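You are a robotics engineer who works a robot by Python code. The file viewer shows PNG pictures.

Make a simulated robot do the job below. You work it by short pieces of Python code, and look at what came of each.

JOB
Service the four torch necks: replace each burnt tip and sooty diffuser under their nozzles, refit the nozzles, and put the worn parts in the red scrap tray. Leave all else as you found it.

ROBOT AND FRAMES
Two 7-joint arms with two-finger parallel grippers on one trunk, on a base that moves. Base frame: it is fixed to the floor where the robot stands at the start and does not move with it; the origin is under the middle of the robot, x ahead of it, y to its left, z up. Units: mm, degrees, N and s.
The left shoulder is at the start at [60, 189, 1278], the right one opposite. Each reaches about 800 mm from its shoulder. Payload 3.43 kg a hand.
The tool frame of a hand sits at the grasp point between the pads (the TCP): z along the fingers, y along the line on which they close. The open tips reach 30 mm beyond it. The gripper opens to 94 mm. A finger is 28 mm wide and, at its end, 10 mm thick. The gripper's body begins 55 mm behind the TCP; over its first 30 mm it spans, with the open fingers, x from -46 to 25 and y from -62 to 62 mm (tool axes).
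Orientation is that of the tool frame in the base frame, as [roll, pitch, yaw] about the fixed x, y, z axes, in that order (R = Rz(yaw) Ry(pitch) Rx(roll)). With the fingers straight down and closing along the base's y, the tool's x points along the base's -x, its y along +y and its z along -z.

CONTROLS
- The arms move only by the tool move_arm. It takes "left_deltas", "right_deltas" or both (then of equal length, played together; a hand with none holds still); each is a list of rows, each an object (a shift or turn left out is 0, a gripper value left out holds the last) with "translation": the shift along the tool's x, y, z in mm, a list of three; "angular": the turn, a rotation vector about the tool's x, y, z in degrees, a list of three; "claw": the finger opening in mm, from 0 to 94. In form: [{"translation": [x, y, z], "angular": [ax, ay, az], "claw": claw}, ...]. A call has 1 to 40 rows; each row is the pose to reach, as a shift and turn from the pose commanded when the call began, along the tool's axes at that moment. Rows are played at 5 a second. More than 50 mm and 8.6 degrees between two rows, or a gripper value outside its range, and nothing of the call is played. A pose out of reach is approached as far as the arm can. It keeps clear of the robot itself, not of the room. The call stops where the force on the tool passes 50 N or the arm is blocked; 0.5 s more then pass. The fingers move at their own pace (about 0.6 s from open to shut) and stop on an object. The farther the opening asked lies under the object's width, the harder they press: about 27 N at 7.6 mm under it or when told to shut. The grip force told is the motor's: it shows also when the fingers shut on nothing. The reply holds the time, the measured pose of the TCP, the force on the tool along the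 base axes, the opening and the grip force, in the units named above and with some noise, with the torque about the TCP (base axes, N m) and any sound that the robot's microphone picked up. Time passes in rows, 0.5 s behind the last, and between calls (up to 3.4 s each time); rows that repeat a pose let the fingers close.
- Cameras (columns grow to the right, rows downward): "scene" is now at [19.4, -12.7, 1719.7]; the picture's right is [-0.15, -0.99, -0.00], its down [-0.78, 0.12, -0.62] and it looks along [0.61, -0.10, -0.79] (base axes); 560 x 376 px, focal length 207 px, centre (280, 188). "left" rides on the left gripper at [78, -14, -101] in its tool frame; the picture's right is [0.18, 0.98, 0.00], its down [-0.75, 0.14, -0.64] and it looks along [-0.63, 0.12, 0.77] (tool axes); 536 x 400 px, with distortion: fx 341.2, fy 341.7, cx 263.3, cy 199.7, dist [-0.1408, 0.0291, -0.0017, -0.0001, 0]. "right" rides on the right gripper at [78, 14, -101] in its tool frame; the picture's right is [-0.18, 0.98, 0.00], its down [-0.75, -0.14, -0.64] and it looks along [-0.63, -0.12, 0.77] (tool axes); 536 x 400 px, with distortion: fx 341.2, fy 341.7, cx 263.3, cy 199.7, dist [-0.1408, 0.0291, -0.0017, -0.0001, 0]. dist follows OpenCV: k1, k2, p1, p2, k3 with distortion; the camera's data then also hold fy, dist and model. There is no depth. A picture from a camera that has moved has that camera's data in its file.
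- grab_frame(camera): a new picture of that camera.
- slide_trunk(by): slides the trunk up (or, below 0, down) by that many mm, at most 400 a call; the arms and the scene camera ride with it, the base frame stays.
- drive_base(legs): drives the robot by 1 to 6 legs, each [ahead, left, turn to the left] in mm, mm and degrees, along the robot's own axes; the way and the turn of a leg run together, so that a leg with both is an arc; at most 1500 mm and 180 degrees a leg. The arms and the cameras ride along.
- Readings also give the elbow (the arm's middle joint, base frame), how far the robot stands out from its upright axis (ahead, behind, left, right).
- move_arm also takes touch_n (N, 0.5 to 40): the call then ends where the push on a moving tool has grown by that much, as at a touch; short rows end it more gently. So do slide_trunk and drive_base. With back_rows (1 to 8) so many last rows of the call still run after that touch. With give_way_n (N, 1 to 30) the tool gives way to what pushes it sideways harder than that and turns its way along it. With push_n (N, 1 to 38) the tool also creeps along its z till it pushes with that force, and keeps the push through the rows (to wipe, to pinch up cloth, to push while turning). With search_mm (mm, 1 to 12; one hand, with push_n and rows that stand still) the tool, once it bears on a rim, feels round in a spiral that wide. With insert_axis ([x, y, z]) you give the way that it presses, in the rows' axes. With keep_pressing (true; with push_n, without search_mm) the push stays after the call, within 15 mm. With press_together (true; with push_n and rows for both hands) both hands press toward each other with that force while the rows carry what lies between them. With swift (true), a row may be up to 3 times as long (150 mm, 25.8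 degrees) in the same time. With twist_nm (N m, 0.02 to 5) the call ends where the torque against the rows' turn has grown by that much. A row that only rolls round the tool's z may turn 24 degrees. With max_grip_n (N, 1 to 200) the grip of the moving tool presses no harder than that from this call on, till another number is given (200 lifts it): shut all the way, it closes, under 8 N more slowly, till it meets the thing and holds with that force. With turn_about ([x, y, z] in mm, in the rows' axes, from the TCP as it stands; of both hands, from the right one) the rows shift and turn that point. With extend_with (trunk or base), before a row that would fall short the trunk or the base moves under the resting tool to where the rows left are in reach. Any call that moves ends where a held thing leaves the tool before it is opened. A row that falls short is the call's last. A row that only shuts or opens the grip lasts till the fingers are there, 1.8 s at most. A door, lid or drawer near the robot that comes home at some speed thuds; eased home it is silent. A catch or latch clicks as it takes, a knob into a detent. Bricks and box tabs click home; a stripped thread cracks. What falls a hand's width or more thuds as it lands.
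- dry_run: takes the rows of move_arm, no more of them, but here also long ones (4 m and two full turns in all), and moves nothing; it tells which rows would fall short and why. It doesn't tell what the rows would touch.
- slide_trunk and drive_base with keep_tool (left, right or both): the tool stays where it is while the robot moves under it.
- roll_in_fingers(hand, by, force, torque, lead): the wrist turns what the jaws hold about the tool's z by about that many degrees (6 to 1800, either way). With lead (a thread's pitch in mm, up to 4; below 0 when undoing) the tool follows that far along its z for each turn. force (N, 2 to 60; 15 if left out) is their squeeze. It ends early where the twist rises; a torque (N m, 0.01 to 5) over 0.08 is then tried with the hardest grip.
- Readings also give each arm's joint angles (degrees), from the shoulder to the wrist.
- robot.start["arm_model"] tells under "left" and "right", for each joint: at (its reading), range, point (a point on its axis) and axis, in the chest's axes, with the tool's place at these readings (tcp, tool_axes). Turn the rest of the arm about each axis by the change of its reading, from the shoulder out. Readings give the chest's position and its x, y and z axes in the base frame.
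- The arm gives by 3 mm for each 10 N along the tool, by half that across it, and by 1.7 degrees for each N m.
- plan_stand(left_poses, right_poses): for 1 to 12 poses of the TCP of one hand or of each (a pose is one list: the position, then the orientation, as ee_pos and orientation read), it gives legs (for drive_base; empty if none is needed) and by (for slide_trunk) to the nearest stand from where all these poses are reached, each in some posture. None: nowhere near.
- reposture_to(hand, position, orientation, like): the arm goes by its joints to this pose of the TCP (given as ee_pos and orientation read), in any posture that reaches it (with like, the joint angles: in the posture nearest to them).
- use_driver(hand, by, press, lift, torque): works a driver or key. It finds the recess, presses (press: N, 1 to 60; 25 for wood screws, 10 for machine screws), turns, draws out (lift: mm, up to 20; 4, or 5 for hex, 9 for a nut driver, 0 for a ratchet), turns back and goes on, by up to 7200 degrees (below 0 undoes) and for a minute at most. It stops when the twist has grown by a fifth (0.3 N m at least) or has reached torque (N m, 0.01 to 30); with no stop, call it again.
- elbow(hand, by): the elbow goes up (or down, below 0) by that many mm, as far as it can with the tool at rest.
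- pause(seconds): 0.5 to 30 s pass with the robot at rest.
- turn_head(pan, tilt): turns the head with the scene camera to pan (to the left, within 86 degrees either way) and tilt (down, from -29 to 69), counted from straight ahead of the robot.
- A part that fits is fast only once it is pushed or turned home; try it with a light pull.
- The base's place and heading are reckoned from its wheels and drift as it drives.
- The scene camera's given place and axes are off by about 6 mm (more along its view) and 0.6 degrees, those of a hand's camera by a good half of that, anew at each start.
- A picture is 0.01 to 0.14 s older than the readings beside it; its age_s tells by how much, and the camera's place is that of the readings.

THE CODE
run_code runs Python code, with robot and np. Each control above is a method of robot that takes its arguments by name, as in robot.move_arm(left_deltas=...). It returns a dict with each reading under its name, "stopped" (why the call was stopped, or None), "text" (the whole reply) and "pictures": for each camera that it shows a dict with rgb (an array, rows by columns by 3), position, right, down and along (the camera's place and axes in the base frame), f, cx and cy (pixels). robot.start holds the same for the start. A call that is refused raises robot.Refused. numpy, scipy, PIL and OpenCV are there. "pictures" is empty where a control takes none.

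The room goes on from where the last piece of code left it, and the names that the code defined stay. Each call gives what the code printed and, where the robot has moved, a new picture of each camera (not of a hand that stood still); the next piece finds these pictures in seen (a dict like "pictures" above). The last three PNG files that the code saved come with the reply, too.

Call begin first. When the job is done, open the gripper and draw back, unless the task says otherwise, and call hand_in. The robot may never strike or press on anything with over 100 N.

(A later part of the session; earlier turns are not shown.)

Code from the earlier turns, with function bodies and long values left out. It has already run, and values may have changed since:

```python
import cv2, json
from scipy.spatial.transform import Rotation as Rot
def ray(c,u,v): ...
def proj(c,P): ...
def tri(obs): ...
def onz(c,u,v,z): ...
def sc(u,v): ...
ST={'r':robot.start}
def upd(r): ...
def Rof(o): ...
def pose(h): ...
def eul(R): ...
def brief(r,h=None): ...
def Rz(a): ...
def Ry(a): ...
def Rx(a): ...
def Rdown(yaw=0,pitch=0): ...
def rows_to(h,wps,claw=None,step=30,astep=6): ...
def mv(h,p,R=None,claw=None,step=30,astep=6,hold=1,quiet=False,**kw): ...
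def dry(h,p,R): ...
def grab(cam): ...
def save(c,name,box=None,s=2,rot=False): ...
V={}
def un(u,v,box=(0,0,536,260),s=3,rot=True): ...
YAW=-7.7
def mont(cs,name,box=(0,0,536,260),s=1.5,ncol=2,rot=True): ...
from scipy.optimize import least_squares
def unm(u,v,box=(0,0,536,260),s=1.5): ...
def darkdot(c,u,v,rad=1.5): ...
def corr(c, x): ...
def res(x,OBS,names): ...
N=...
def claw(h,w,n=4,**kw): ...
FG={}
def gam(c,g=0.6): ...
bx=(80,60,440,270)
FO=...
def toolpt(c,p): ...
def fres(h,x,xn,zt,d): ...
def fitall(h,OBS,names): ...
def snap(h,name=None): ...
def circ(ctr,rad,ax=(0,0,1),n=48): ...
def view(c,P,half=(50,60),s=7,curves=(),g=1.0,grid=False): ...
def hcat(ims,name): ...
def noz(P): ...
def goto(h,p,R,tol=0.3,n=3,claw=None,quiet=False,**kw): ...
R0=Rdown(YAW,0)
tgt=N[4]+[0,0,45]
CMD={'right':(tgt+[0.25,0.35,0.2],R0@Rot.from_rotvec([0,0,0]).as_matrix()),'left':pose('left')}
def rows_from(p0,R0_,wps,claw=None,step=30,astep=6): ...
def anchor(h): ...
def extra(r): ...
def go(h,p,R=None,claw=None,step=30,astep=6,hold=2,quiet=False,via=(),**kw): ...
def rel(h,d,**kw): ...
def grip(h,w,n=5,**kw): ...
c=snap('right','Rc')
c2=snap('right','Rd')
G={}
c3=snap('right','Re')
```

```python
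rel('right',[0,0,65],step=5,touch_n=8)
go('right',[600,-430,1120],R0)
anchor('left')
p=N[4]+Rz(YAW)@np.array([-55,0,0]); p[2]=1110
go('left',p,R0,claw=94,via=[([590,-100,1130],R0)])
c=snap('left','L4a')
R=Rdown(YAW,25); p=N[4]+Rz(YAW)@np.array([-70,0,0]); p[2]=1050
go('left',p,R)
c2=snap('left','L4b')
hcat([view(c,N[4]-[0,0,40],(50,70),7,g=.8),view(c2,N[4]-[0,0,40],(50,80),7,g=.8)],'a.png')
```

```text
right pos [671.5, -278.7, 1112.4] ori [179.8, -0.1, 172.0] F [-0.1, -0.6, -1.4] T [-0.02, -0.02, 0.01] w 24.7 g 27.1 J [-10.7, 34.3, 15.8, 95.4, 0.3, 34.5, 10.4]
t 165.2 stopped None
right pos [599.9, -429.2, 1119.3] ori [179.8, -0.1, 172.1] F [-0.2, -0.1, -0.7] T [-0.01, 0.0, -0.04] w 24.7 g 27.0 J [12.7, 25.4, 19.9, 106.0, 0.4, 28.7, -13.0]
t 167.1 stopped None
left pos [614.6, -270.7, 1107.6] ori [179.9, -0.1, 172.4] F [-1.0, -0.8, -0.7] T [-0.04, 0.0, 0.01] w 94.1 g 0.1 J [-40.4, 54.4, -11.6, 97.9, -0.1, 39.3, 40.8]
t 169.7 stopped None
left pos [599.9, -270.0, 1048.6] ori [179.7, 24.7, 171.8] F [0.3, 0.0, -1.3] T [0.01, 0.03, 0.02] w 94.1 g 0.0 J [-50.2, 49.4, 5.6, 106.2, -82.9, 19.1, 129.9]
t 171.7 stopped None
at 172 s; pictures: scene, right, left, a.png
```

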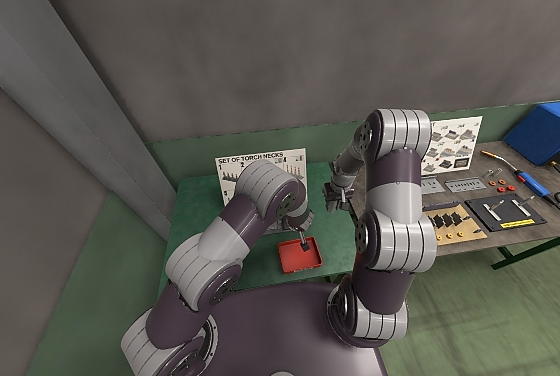

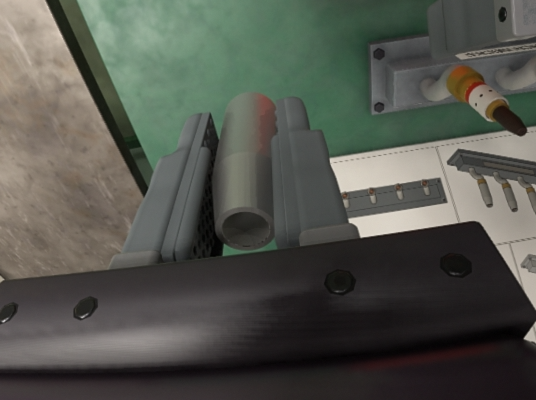

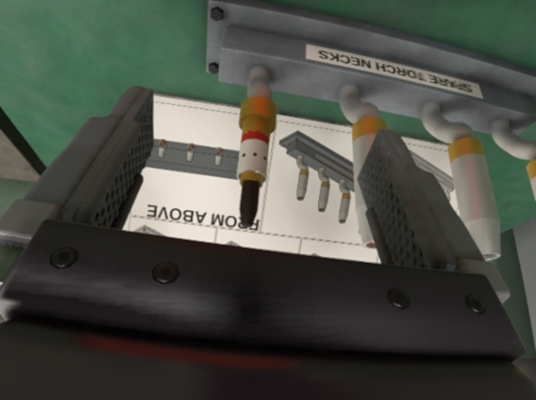

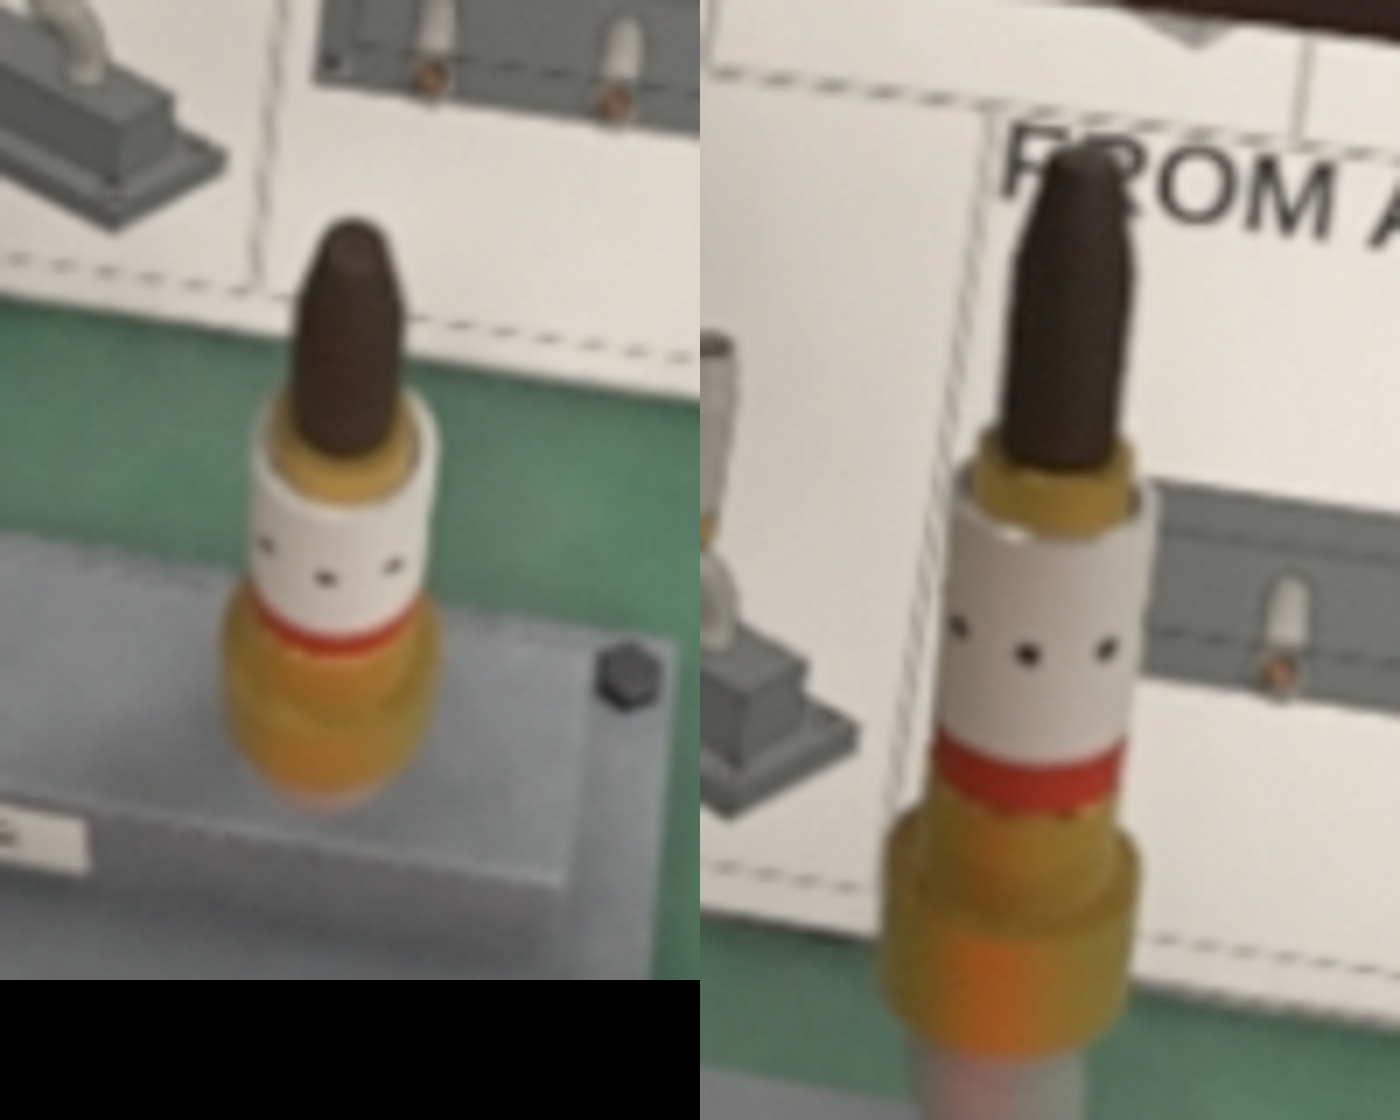

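```python
p=N[4]+Rz(YAW)@np.array([-55,0,0]); p[2]=1100
go('left',p,R0)
go('left',N[4]+[0,0,42],R0,claw=40)
cs=[]
for i in range(6):
    go('left',CMD['left'][0],R0,via=[(CMD['left'][0]+[0,0,4],R0)],quiet=True,hold=3)
    c=snap('left'); cs.append(c)
    g0=cv2.cvtColor(cs[0]['rgb'],cv2.COLOR_RGB2GRAY).astype(np.float32); g1=cv2.cvtColor(c['rgb'],cv2.COLOR_RGB2GRAY).astype(np.float32)
    u,v=proj(cs[0],N[4]-[0,0,20])[0].astype(int)
    wm=np.eye(2,3,dtype=np.float32)
    cc,wm=cv2.findTransformECC(g0[v-30:v+35,u-20:u+20],g1[v-30:v+35,u-20:u+20],wm,cv2.MOTION_TRANSLATION,(3,100,1e-6))
    print(c['tp']-CMD['left'][0],eul(c['tR']),'img shift',wm[:,2],'pred',proj(c,N[4]-[0,0,20])[0]-proj(cs[0],N[4]-[0,0,20])[0])
print(ST['r']['left_joint angles'])
```

```text
left pos [615.1, -271.2, 1099.8] ori [-179.9, -0.3, 172.4] F [-0.2, 0.1, -0.5] T [0.01, -0.01, -0.01] w 94.1 g 0.0 J [-40.4, 55.6, -12.1, 98.3, 0.2, 38.2, 40.7]
t 174.4 stopped None
left pos [667.5, -277.7, 1085.6] ori [179.9, 0.0, 172.4] F [1.2, -0.4, -1.1] T [0.03, -0.01, 0.0] w 39.6 g 0.0 J [-36.3, 63.9, -13.4, 85.0, -0.2, 44.5, 36.9]
t 175.5 stopped None
  !! off command by [-4.33  1.39  0.6 ]
  !! off command by [-4.23  0.09  1.5 ]
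[-4.23 -0.01  1.5 ] [179.9   0.  172.4] img shift [0. 0.] pred [0. 0.]
[-2.43  0.89  0.1 ] [179.9   0.  172.4] img shift [-0.27  0.76] pred [ 0.29 -1.47]
[-2.63  0.09 -1.1 ] [179.9   0.1 172.4] img shift [-0.1  -0.18] pred [ 0.31 -1.12]
[-3.33  0.29 -0.2 ] [179.9   0.1 172.4] img shift [-0.65  0.6 ] pred [-0.34 -0.  ]
[-3.13  0.39 -0.7 ] [179.9   0.  172.4] img shift [-0.88  0.7 ] pred [ 0.94 -1.41]
[-2.33 -0.51 -0.8 ] [179.9   0.  172.4] img shift [-1.3   1.19] pred [ 0.74 -0.89]
[-36.4, 63.9, -12.9, 84.5, -0.2, 44.5, 37.0]
at 185 s; pictures: scene, left
```

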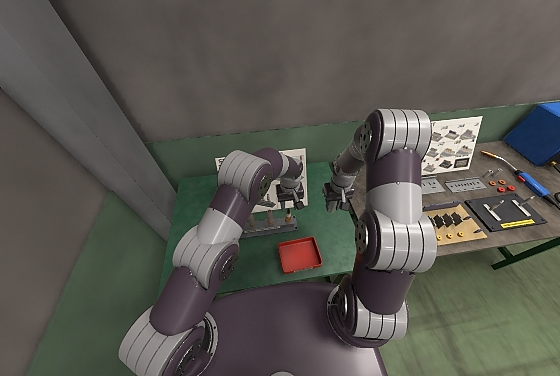

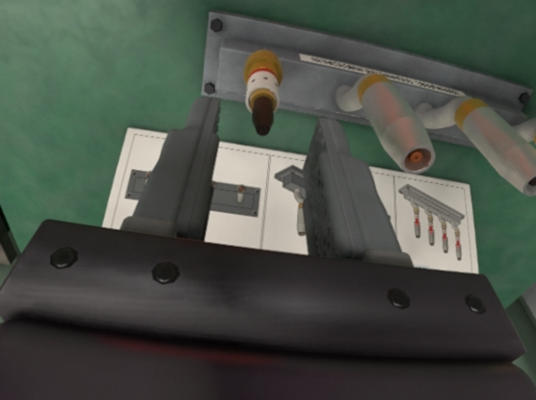

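```python
HE={}
for h,ks in (('left',['La','L4a','L4b']),('right',['Ra','Rb','Rc','Rd'])):
    ps=[];Rs=[]
    for k in ks:
        c=V[k]; ps.append(c['tR'].T@(c['position']-c['tp'])); Rs.append(c['tR'].T@np.c_[c['right'],c['down'],c['along']])
    print(np.array(ps)); HE[h]=(np.mean(ps,0),Rot.from_matrix(Rs).mean().as_matrix())
def withpose(c,p,R):
    d=dict(c); t,A=HE[c['h']]; d['position']=p+R@t; d['right'],d['down'],d['along']=(R@A).T; d['tp']=p; d['tR']=R
    return d
def intool(c): return withpose(c,np.zeros(3),np.eye(3))
def snap(h,name=None,meas=False):
    r=upd(robot.pause(seconds=0.5))
    c=dict(grab(h)); c['h']=h; c['mp'],c['mR']=pose(h); c['w']=r[h+'_width']
    c=withpose(c,*(pose(h) if meas else CMD[h]))
    if name: V[name]=c
    return c
def go(h,p,R=None,claw=None,step=30,astep=6,hold=2,quiet=False,via=(),filt=True,**kw):
    p0,Ra=CMD[h]
    rows,pe,Re=rows_from(p0,Ra,list(via)+[(p,R)],claw,step,astep); rows+=[rows[-1]]*hold
    r=upd(robot.move_arm(**{h+'_deltas':rows},**kw))
    ex=extra(r)
    if r['stopped'] or any(k in kw for k in ('push_n','give_way_n')): anchor(h)
    else:
        CMD[h]=(pe,Re); q,Q=pose(h)
        if filt and np.linalg.norm(r[h+'_contact_force'])<2.2 and np.linalg.norm(pe-p0)+100*np.linalg.norm(Ra-Re)+len(via)*5>1.5:
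            big=np.linalg.norm(pe-p0)>60
            k=0.5 if big else 0.2
            ang=np.degrees(np.linalg.norm(Rot.from_matrix(Ra.T@Re).as_rotvec()))
            ka=0.3 if ang>3 else 0.0
            CMD[h]=(pe+k*(q-pe),Re@Rot.from_rotvec(ka*Rot.from_matrix(Re.T@Q).as_rotvec()).as_matrix())
    if not quiet or r['stopped']: brief(r,h)
    if ex: print('  >>',ex)
    if np.linalg.norm(pose(h)[0]-CMD[h][0])>4: print('  !! off command by',pose(h)[0]-CMD[h][0])
    return r
def settle(h,n=5,rot=True):
    # average the readings over small up-and-back moves, to know the commanded pose
    ps=[];Rs=[]
    for i in range(n):
        rows=[{'translation':[0,0,-3],'angular':[0,0,3 if rot else 0]},{},{},{}]
        upd(robot.move_arm(**{h+'_deltas':rows})); q,Q=pose(h); ps.append(q);Rs.append(Q)
    CMD[h]=(np.mean(ps,0),Rot.from_matrix(Rs).mean().as_matrix() if rot else CMD[h][1])
    print('settle',CMD[h][0],eul(CMD[h][1]),np.std(ps,0))
settle('left',6)
P4=np.array([670.3,-277,1040.])
go('left',P4+[0,0,42],R0)
a=snap('left','T4a')
go('left',P4+[0,0,42],Rdown(YAW-45,0),astep=8)
b=snap('left','T4b')
go('left',P4+[0,0,42],Rdown(YAW-90,0),astep=8)
c=snap('left','T4c')
def neck(P): return [circ(P,2.8),circ(P-[0,0,9],5),circ(P-[0,0,28],5),circ(P-[0,0,28],6.5),circ(P-[0,0,33],8.75),circ(P-[0,0,55],8.75)]
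hcat([view(x,P4-[0,0,28],(28,48),10,neck(P4),g=.7) for x in (a,b,c)],'a.png')
```

```text
[[  76.14  -14.24  -98.96]
 [  74.    -14.82 -100.75]
 [  74.52  -15.98 -101.05]]
[[ 68.7   18.   -95.6 ]
 [ 68.37  17.2  -95.84]
 [ 68.09  18.2  -94.79]
 [ 67.6   19.19 -94.56]]
settle [ 669.45 -278.67 1084.08] [179.78  -0.22 172.15] [0.64 0.48 0.71]
left pos [670.5, -276.7, 1082.0] ori [179.9, 0.0, 172.4] F [0.1, 0.5, 0.1] T [-0.01, 0.03, 0.02] w 39.6 g 0.0 J [-36.1, 63.5, -11.9, 84.0, -0.1, 44.3, 36.6]
t 191.1 stopped None
left pos [670.2, -277.4, 1082.7] ori [-179.8, 0.1, 127.1] F [-0.1, -0.1, 1.4] T [-0.01, 0.0, -0.02] w 39.6 g 0.1 J [-36.1, 62.9, -10.5, 83.1, 0.2, 44.4, -9.0]
t 193.3 stopped None
left pos [670.1, -277.0, 1082.6] ori [-179.9, 0.0, 82.2] F [-0.7, -0.4, 0.1] T [0.0, 0.02, -0.01] w 39.6 g 0.1 J [-36.1, 62.1, -9.1, 82.6, -0.1, 44.3, -53.6]
t 195.5 stopped None
at 196 s; pictures: scene, left, a.png
```

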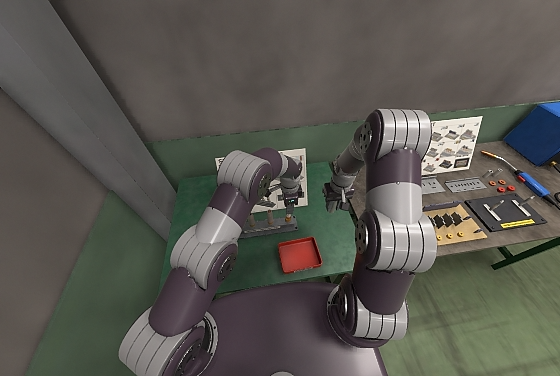

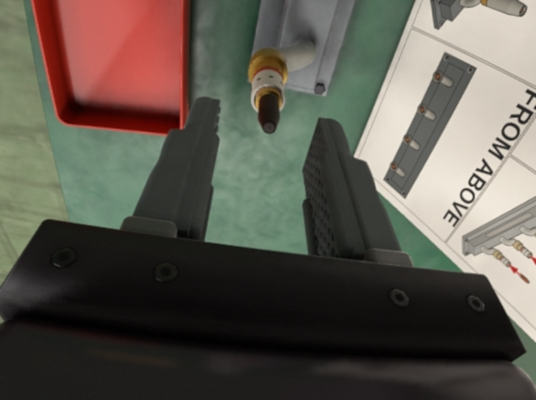

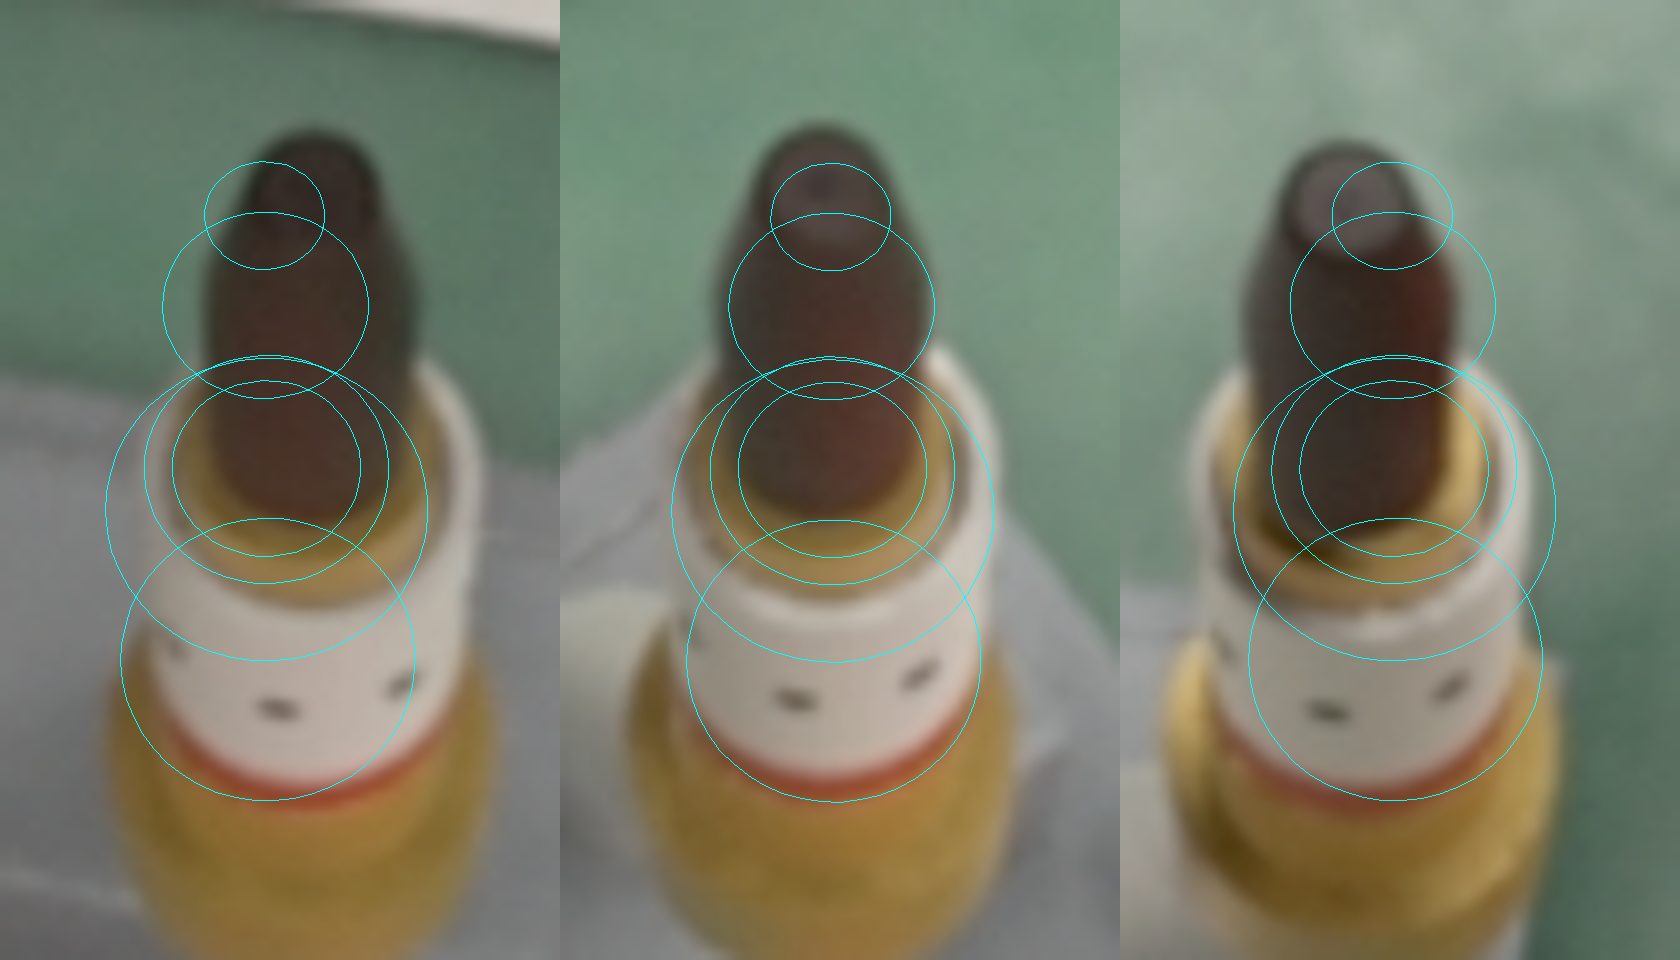

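```python
for h in FO:
    def f(x):
        out=[]
        for w,sg,nf,u,v in FO[h]:
            c=dict(FG[h,w]); c['position']=x[:3]; c['right'],c['down'],c['along']=HE[h][1].T
            out+=list(proj(c,[nf*x[3],sg*(c['w']/2+x[4]),30])[0]-unm(u,v,bx,2.5))
        return np.r_[out,(x[3]-13.5)*.5,(x[4]-1)*.5]
    s=least_squares(f,np.r_[HE[h][0],13.5,1]); print(h,HE[h][0],s.x,np.sqrt(np.mean(s.fun**2)))
    HE[h]=(s.x[:3],HE[h][1])
def unv(im,u,v,x0=0):
    return un(u-x0,v,im.box,im.s)
ims=[view(x,P4-[0,0,28],(28,48),10) for x in (a,b,c)]
uvs=[unv(ims[0],316,184),unv(ims[1],822,185,560),unv(ims[2],1345,203,1120)]
for k in ('T4a','T4b','T4c'): V[k]=withpose(V[k],V[k]['tp'],V[k]['tR'])
P,e=tri([(V[k],*uv) for k,uv in zip(('T4a','T4b','T4c'),uvs)]); print(P,e)
for k,uv in zip(('T4a','T4b','T4c'),uvs): print(onz(V[k],*uv,1040.5),V[k]['tp'])
```

```text
left [  74.88  -15.01 -100.25] [ 73.18 -14.2  -99.2   13.49   0.94] 0.31540785634504365
right [ 68.19  18.15 -95.2 ] [ 68.01  18.78 -94.48  13.64   0.94] 0.20231649516102765
[ 673.13 -278.58 1040.04] [0.2, 0.3, 0.2]
[ 673.01 -278.75 1040.5 ] [ 670.34 -276.94 1082.  ]
[ 672.86 -278.1  1040.5 ] [ 670.28 -277.08 1082.14]
[ 673.04 -278.49 1040.5 ] [ 670.26 -277.   1082.12]
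at 196 s; pictures: none, as the robot has not moved
```

```python
T={4:P.copy()}
Rq=Rdown(YAW-90,0)
go('left',T[4]+[0,0,42],Rq,claw=24)
go('left',T[4]+[0,0,5],Rq,step=5,touch_n=6)
a=snap('left')
r=grip('left',0,n=7,max_grip_n=25)
b=snap('left','H4old')
print(ST['r']['left_contact_force'],ST['r']['left_wrist_torque'])
hcat([view(x,T[4]-[0,0,20],(50,60),7,neck(T[4]),g=.7) for x in (a,b)],'a.png')
```

```text
left pos [672.6, -278.5, 1082.1] ori [179.9, 0.0, 82.4] F [-0.4, 0.6, -0.5] T [0.02, -0.01, -0.01] w 23.5 g 0.0 J [-36.0, 62.6, -9.3, 81.8, -0.1, 44.9, -53.6]
t 196.7 stopped None
left pos [673.2, -279.0, 1046.0] ori [-180.0, 0.0, 82.4] F [-0.5, 0.2, 0.1] T [0.03, 0.03, 0.01] w 23.5 g 0.1 J [-36.0, 66.7, -7.8, 79.3, -0.1, 41.7, -53.5]
t 198.9 stopped None
left pos [673.4, -279.0, 1046.1] ori [-179.8, -0.2, 82.3] F [-1.2, 0.7, 0.4] T [0.02, 0.05, 0.02] w 9.2 g 26.9 J [-36.0, 66.9, -7.9, 79.1, 0.0, 42.0, -53.6]
t 201.2 stopped None
[-1.0, 0.0, 0.7] [0.01, 0.06, 0.02]
at 202 s; pictures: scene, left, a.png
```

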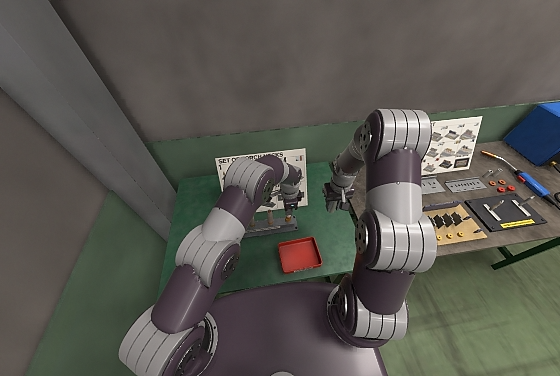

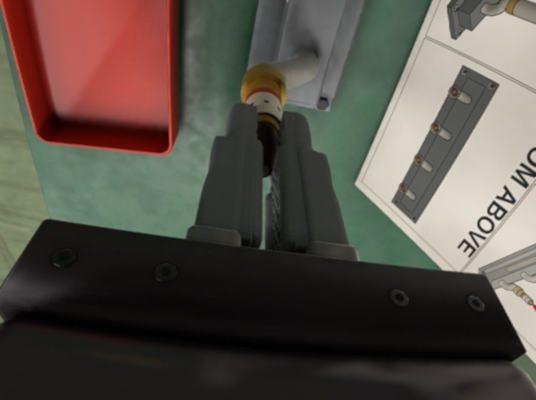

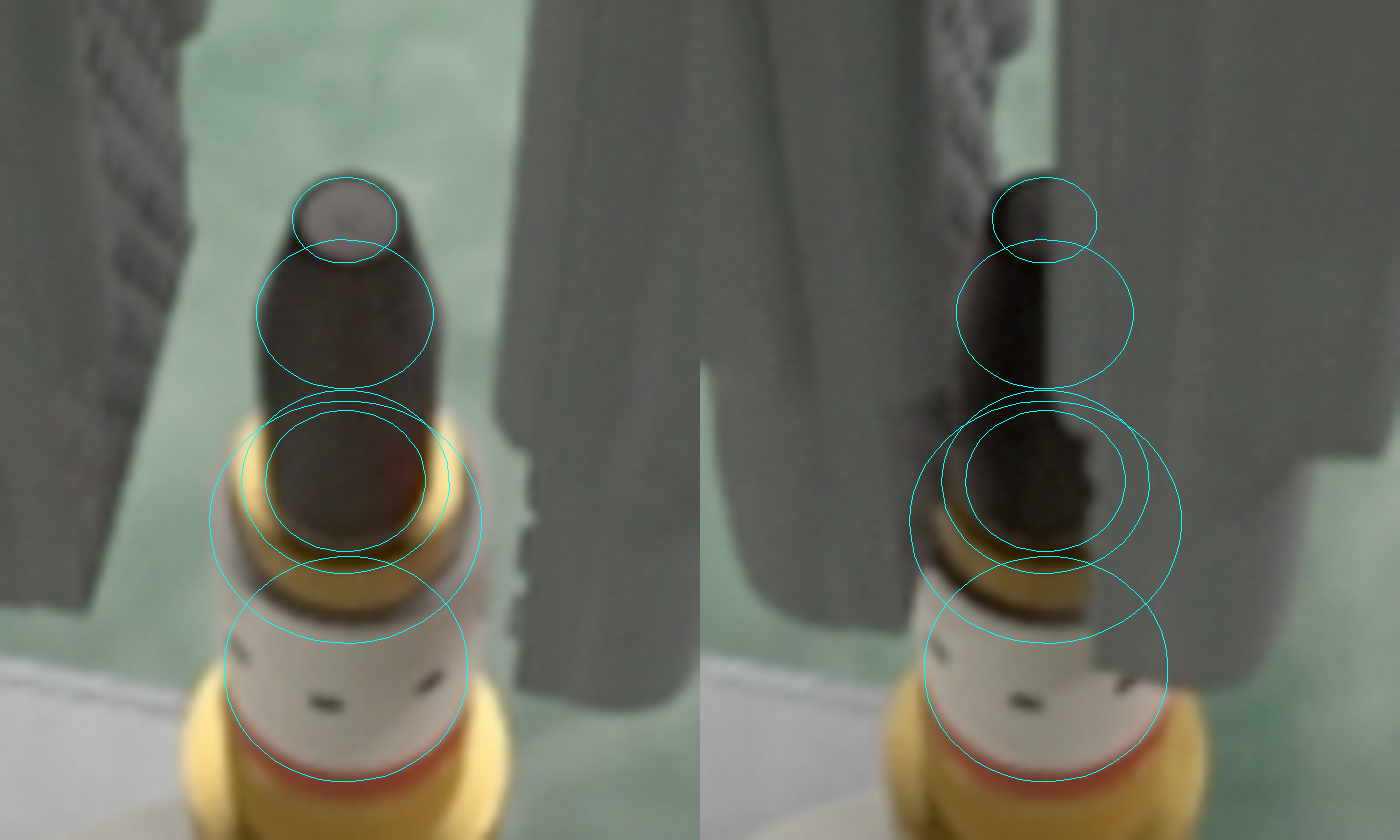

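```python
z0=CMD['left'][0].copy()
r=rel('left',[0,0,3],step=1,hold=4,filt=False)
r=rel('left',[0,0,-3],step=1,hold=4,filt=False)
for i in range(4):
    r=go('left',CMD['left'][0],Rz(4)@CMD['left'][1],astep=2,hold=4,filt=False,twist_nm=0.5)
    if r['stopped']: break
b=snap('left')
hcat([view(x,T[4]-[0,0,20],(50,60),7,g=.7) for x in (b,)],'a.png')
```

```text
left pos [672.3, -278.2, 1048.1] ori [-180.0, -0.3, 82.4] F [-0.3, 0.4, -0.1] T [0.0, -0.04, 0.0] w 9.2 g 26.6 J [-36.1, 66.4, -7.8, 79.6, -0.1, 41.9, -53.5]
t 203.2 stopped None
left pos [672.7, -277.8, 1046.1] ori [-180.0, -0.3, 82.4] F [-0.5, -0.3, -0.6] T [0.0, -0.02, 0.01] w 9.2 g 26.9 J [-36.0, 66.6, -7.8, 79.3, -0.1, 41.9, -53.5]
t 204.7 stopped None
left pos [672.5, -277.9, 1045.9] ori [179.9, 0.2, 86.4] F [0.0, 1.0, 0.6] T [0.03, 0.0, 0.01] w 9.2 g 26.8 J [-36.0, 66.4, -7.5, 79.7, 0.1, 41.2, -49.6]
t 206.0 stopped None
left pos [672.3, -277.7, 1045.7] ori [179.9, 0.0, 90.7] F [0.2, 0.0, -0.6] T [0.03, 0.0, 0.01] w 9.2 g 27.0 J [-36.0, 66.4, -7.4, 79.6, 0.0, 41.3, -45.4]
t 207.3 stopped None
left pos [672.6, -277.7, 1045.7] ori [-179.9, -0.1, 94.2] F [1.5, -0.4, -0.8] T [0.02, 0.02, 0.0] w 9.2 g 26.8 J [-36.0, 66.5, -7.4, 79.2, -0.1, 41.7, -41.7]
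t 208.6 stopped None
left pos [673.3, -279.1, 1044.6] ori [179.7, -0.1, 98.4] F [0.1, 0.1, 1.1] T [-0.05, -0.02, 0.0] w 9.2 g 26.7 J [-36.2, 66.1, -7.2, 79.6, -0.5, 41.1, -37.1]
t 209.9 stopped None
at 210 s; pictures: scene, left, a.png
```

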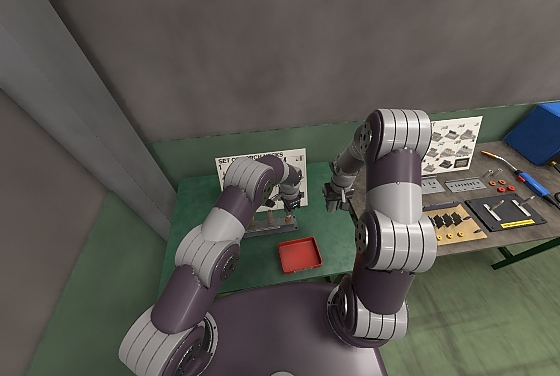

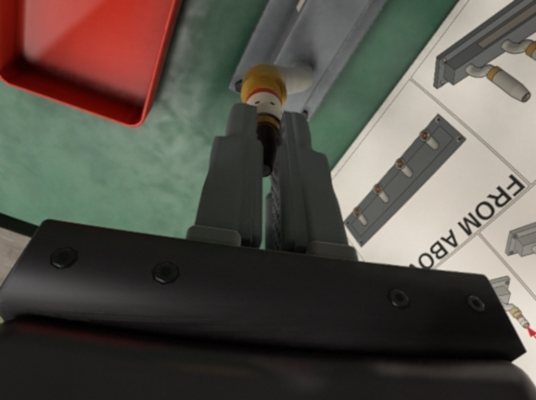

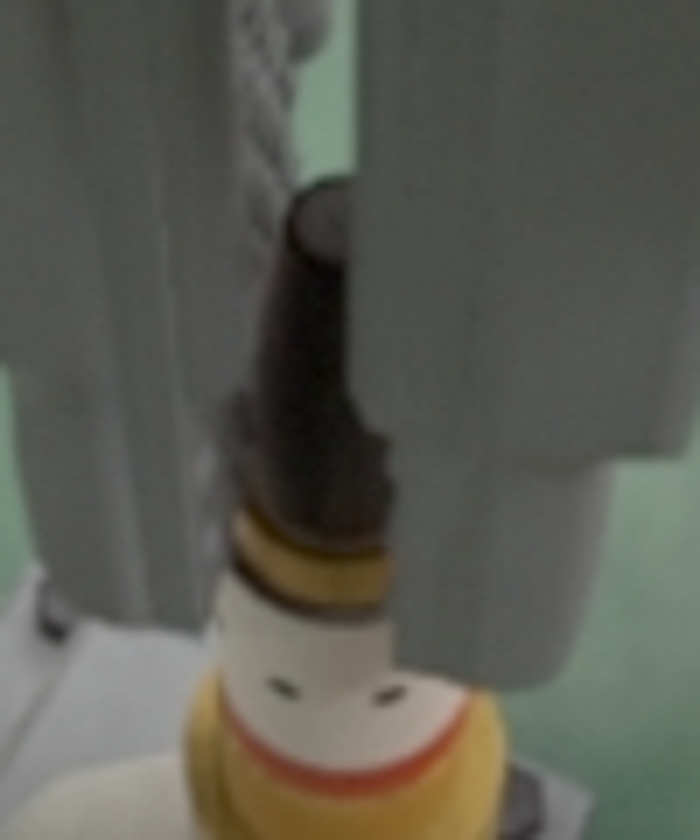

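```python
G['tip4']=CMD['left']
for i in range(5):
    r=rel('left',[0,0,4],step=1.5,hold=2,touch_n=8,filt=False)
    if r['stopped'] or r['left_contact_force'][2]<-8: break
b=snap('left'); br=snap('right')
hcat([view(b,T[4]-[0,0,5],(50,60),7,g=.7),view(br,T[4]-[0,0,5],(70,60),7,g=.8)],'a.png')
```

```text
left pos [673.1, -278.8, 1049.4] ori [179.7, -0.1, 98.4] F [0.2, 1.1, 0.6] T [-0.05, 0.01, 0.0] w 9.2 g 26.6 J [-36.1, 65.8, -7.3, 79.6, -0.4, 41.6, -37.2]
t 211.6 stopped None
left pos [672.6, -278.6, 1053.9] ori [179.7, -0.1, 98.4] F [-0.3, 0.6, -0.9] T [-0.01, 0.03, 0.0] w 9.2 g 27.2 J [-36.1, 65.2, -7.3, 79.9, -0.4, 41.9, -37.2]
t 212.8 stopped None
left pos [672.3, -279.1, 1057.4] ori [179.7, -0.1, 98.4] F [0.1, -0.1, 0.0] T [0.01, 0.0, 0.01] w 9.2 g 26.7 J [-36.2, 64.7, -7.4, 80.1, -0.5, 42.3, -37.0]
t 214.0 stopped None
left pos [673.4, -277.8, 1061.2] ori [179.7, -0.1, 98.4] F [0.2, 0.3, -0.2] T [0.01, -0.02, 0.01] w 9.2 g 26.8 J [-36.2, 64.3, -7.5, 80.3, -0.5, 42.7, -37.1]
t 215.2 stopped None
left pos [672.1, -277.8, 1063.9] ori [179.7, -0.1, 98.4] F [0.4, 0.0, 0.5] T [0.01, 0.01, 0.01] w 9.2 g 27.2 J [-36.2, 63.7, -7.5, 80.6, -0.5, 42.9, -37.1]
t 216.5 stopped None
at 218 s; pictures: scene, left, a.png
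```

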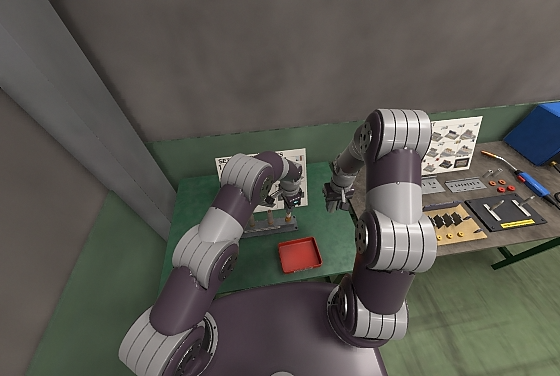

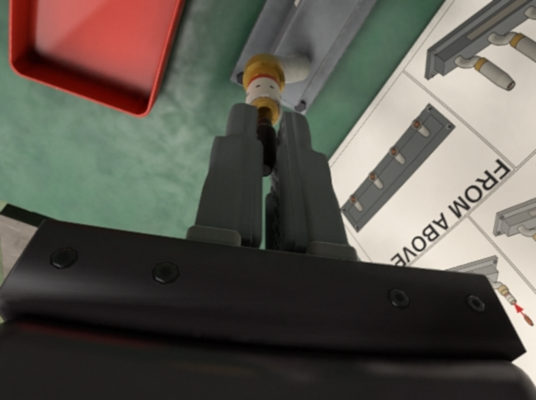

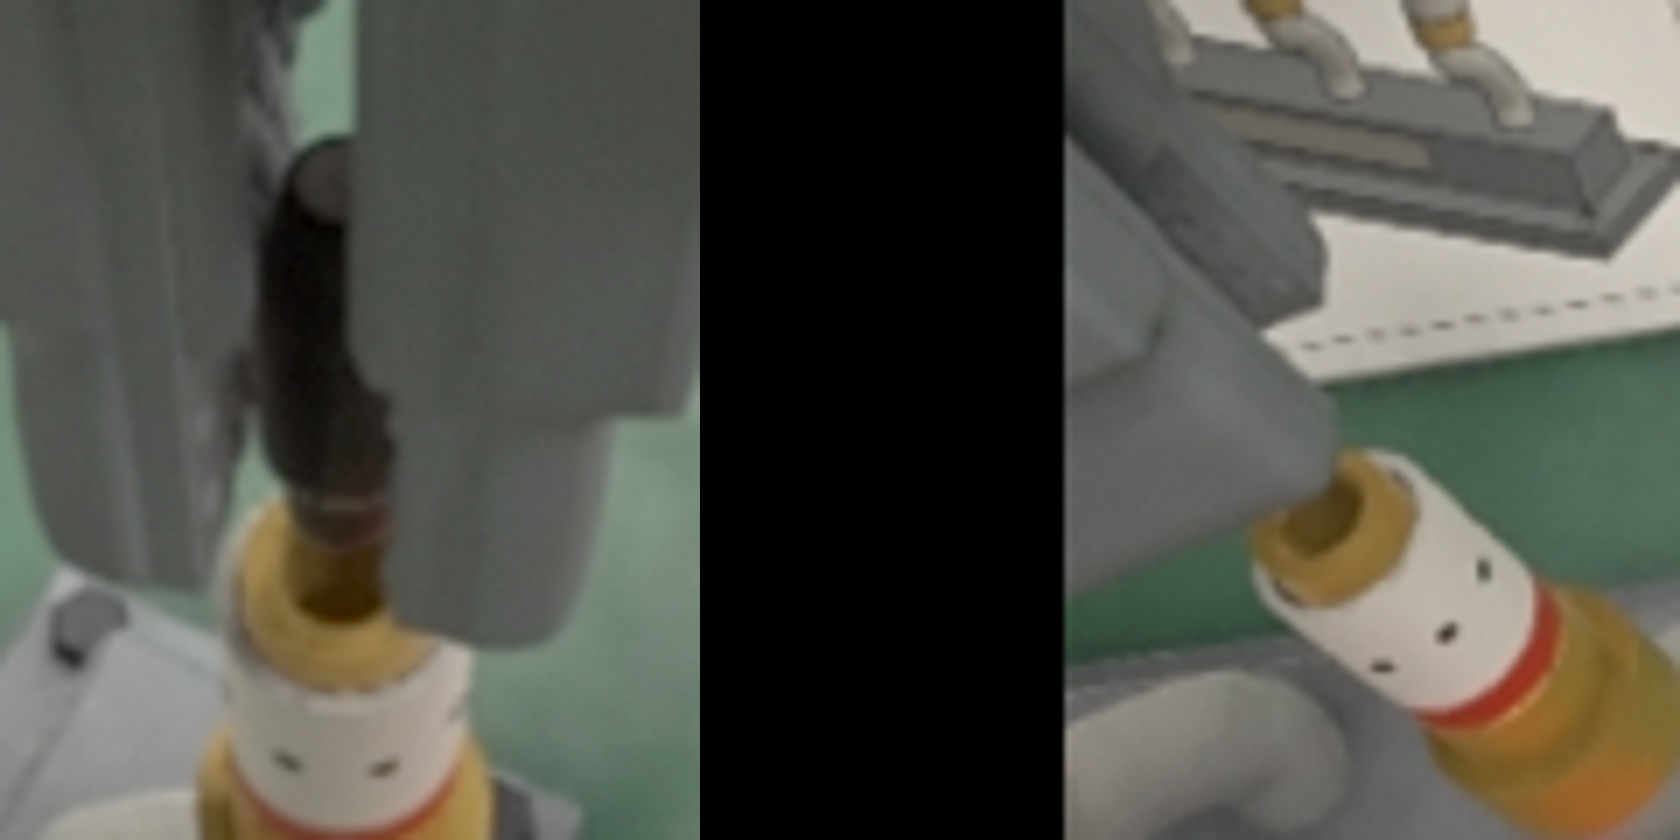

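```python
rel('left',[0,0,40])
go('left',CMD['left'][0]+[-30,4,0],R0,astep=8)
c=snap('left','H4old2')
EX=Rz(YAW)@np.array([1.,0,0]); EY=Rz(YAW)@np.array([0,1.,0])
STG={'t4':np.array([572,-140,0.])}
go('left',[572,-140,1100],R0)
go('left',[572,-140,960],R0)
c2=snap('left')
save(c2,'a.png',box=(0,0,536,260),s=3,rot=True)
```

```text
left pos [672.7, -278.1, 1104.1] ori [179.7, -0.1, 98.4] F [0.9, 0.3, -0.9] T [0.01, -0.02, 0.01] w 9.2 g 26.5 J [-36.1, 59.5, -8.5, 81.7, -0.4, 47.0, -37.2]
t 218.8 stopped None
left pos [642.8, -273.9, 1105.9] ori [180.0, -0.1, 172.6] F [0.2, -0.3, -0.1] T [-0.02, 0.0, -0.01] w 9.2 g 27.0 J [-38.2, 53.9, -4.7, 88.0, 0.0, 42.7, 38.7]
t 221.2 stopped None
left pos [570.7, -141.0, 1101.0] ori [180.0, -0.1, 172.5] F [-0.2, 1.1, -0.2] T [-0.02, 0.01, 0.0] w 9.2 g 26.8 J [-31.2, 33.0, 6.4, 121.0, 0.0, 19.3, 31.6]
t 223.6 stopped None
left pos [571.7, -138.7, 959.2] ori [180.0, 0.0, 172.5] F [0.2, -0.3, 0.2] T [-0.01, -0.03, 0.01] w 9.2 g 26.8 J [-30.8, 54.1, 14.5, 108.6, 0.0, 2.5, 31.1]
t 225.1 stopped None
at 226 s; pictures: scene, left, a.png
```

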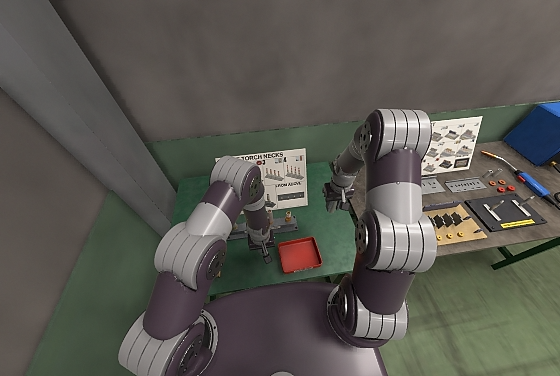

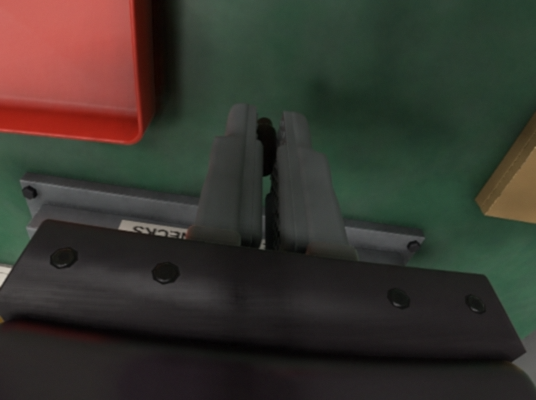

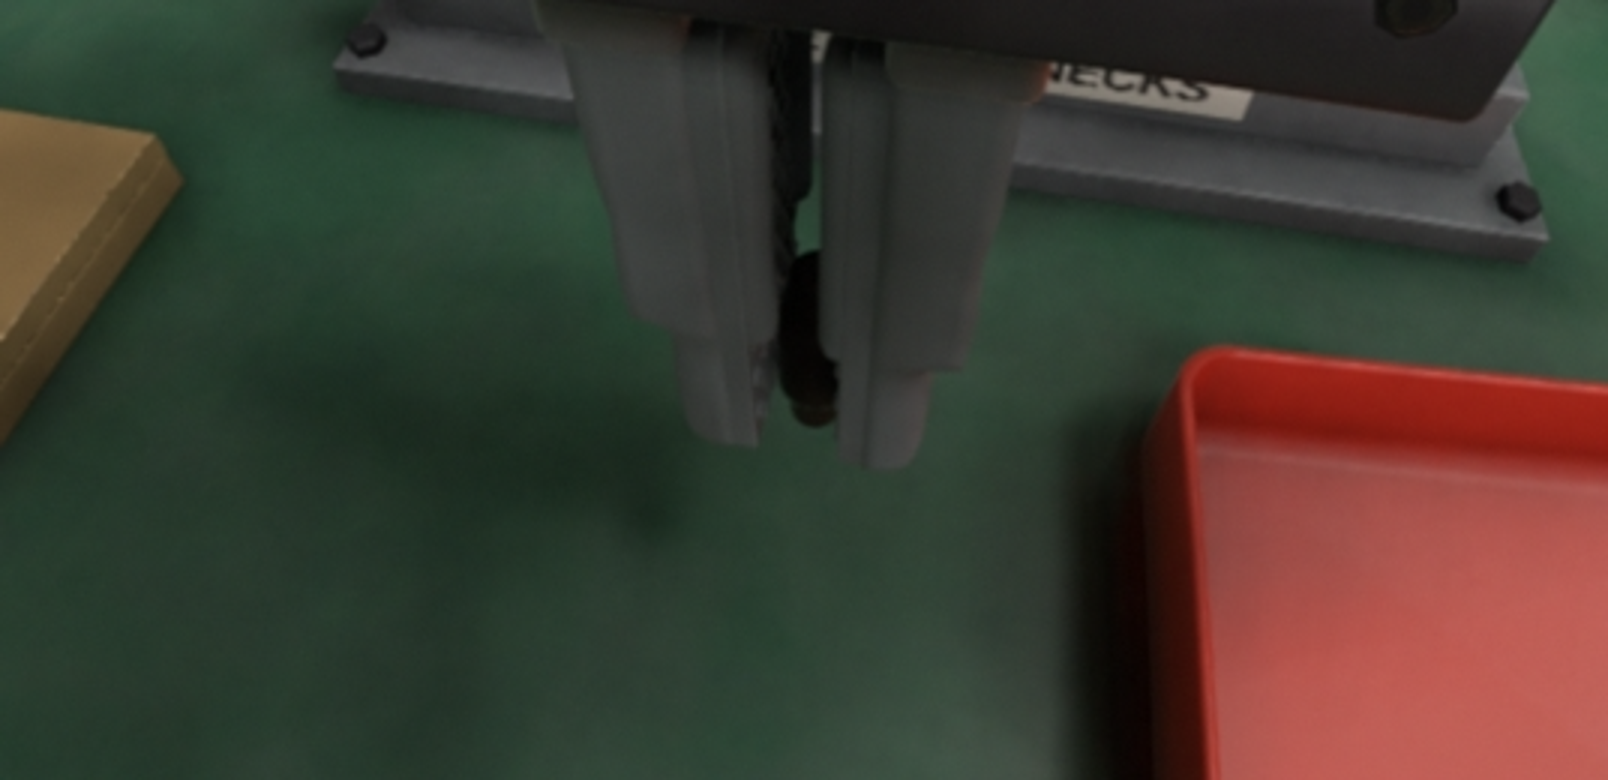

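```python
def lookpose(h,P,uv,D,R):
    c=withpose(dict(V['T4a'] if h=='left' else V['Ra'],h=h),np.zeros(3),R)
    o,d=ray(c,*uv)
    return np.array(P)-d*D-o
def dryc(h,p,R):
    rows,_,_=rows_from(*CMD[h],[(p,R)],step=45,astep=8)
    return robot.dry_run(**{h+'_deltas':rows})['text']
go('left',[560,-130,1110],R0)
Pt=CMD['left'][0]-[0,0,35]
R=Rdown(YAW+45,40); p=lookpose('right',Pt,(430,170),190,R); print(p,dryc('right',p,R))
R=Rdown(YAW+60,40); p=lookpose('right',Pt,(430,170),190,R); print(p,dryc('right',p,R))
```

```text
left pos [561.3, -131.1, 1110.3] ori [180.0, 0.0, 172.5] F [0.7, 0.3, -0.2] T [0.0, -0.02, 0.02] w 9.2 g 26.7 J [-31.2, 28.8, 9.0, 122.7, 0.0, 19.3, 31.5]
t 227.7 stopped None
[ 562.58 -235.45 1080.94] every row is in reach
[ 589.66 -231.38 1080.94] every row is in reach
at 228 s; pictures: scene, left
```

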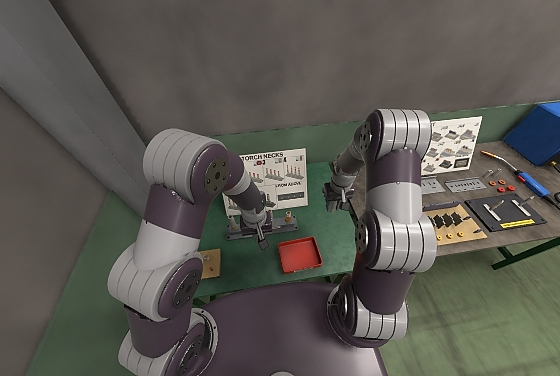

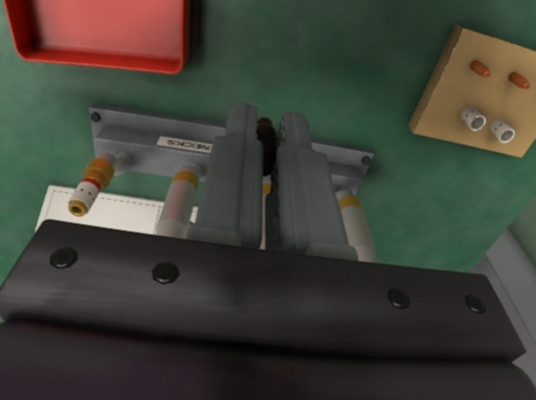

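```python
R=Rdown(YAW+45,40); p=lookpose('right',Pt,(430,160),245,R); print(p,dryc('right',p,R))
go('right',p,R,astep=8,touch_n=10)
c=snap('right')
hcat([view(c,Pt,(35,35),12,g=.7)],'a.png')
```

```text
[ 535.67 -280.94 1097.24] every row is in reach
right pos [534.3, -278.4, 1097.9] ori [179.7, 40.1, -142.9] F [0.5, 0.0, -0.2] T [-0.03, -0.05, -0.02] w 24.7 g 26.4 J [10.5, -18.9, 79.1, 110.1, 113.0, 35.4, -165.9]
t 235.6 stopped None
at 236 s; pictures: scene, right, a.png
```

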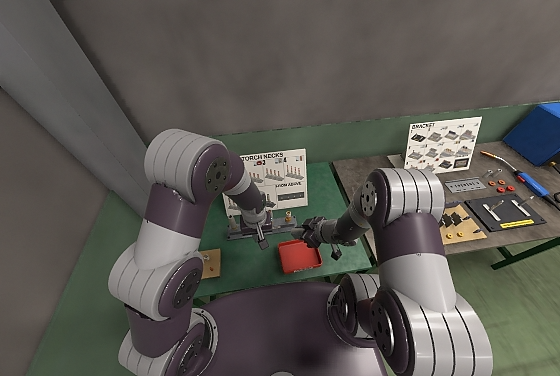

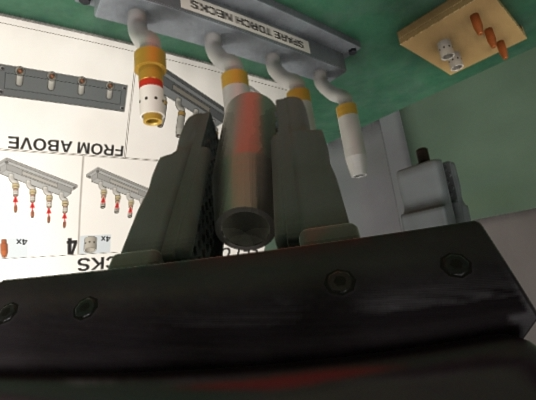

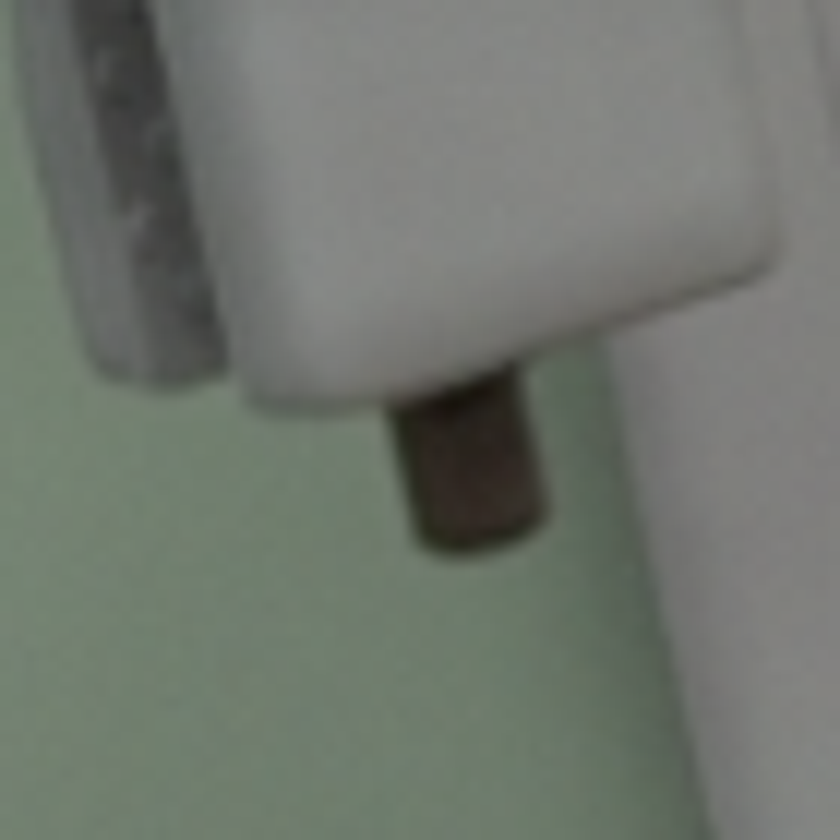

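```python
PARK=np.array([600,-430,1120.])
go('right',PARK,R0,astep=8)
def down_touch(h,zmin,f=2.0,step=0.8,**kw):
    p=CMD[h][0].copy(); keep=CMD[h]
    r=go(h,[p[0],p[1],zmin],None,step=step,touch_n=f,hold=1,filt=False,**kw)
    if r['stopped']: CMD[h]=(np.array([p[0],p[1],CMD[h][0][2]]),keep[1])
    return r
go('left',[572,-140,960],R0)
go('left',[572,-140,910],R0,step=10,touch_n=4)
r=down_touch('left',885)
r=upd(robot.pause(seconds=0.6)); brief(r,'left')
```

```text
right pos [598.4, -428.7, 1119.6] ori [179.6, 0.0, 172.4] F [0.2, 0.4, -1.0] T [0.0, 0.03, 0.0] w 24.7 g 26.5 J [12.8, 43.0, -13.3, 124.5, 0.9, 25.7, -13.9]
t 238.4 stopped None
left pos [570.3, -138.9, 959.7] ori [-179.9, 0.1, 172.4] F [-0.2, 0.2, 0.4] T [0.0, -0.01, -0.01] w 9.2 g 26.7 J [-31.1, 52.3, 18.7, 105.7, 0.0, 3.1, 31.5]
t 240.1 stopped None
left pos [573.3, -140.7, 910.3] ori [180.0, 0.0, 172.4] F [0.0, 0.9, -0.3] T [-0.02, 0.02, 0.01] w 9.2 g 27.4 J [-31.0, 60.9, 19.8, 98.6, 0.3, 0.5, 31.0]
t 242.8 stopped None
left pos [573.2, -141.3, 891.7] ori [180.0, 0.1, 172.4] F [0.0, -0.2, -0.7] T [0.03, -0.02, -0.02] w 9.2 g 27.2 J [-31.1, 64.0, 20.1, 95.9, 0.6, -0.2, 30.8]
t 248.2 stopped stopped in row 25 (left hand): the force on the tool changed by as much as was asked; the commanded pose now lies on the row's line, as far along as the tool got
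  >> ["stopped in row 25 (left hand): the force on the tool changed by as much as was asked; the commanded pose now lies on the row's line, as far along as the tool got"]
left pos [573.1, -141.2, 891.7] ori [180.0, 0.1, 172.4] F [-0.8, -0.4, -0.8] T [0.04, 0.01, 0.01] w 9.2 g 27.0 J [-31.1, 64.0, 20.1, 95.9, 0.6, -0.2, 30.8]
t 248.8 stopped None
at 249 s; pictures: scene, right, left
```

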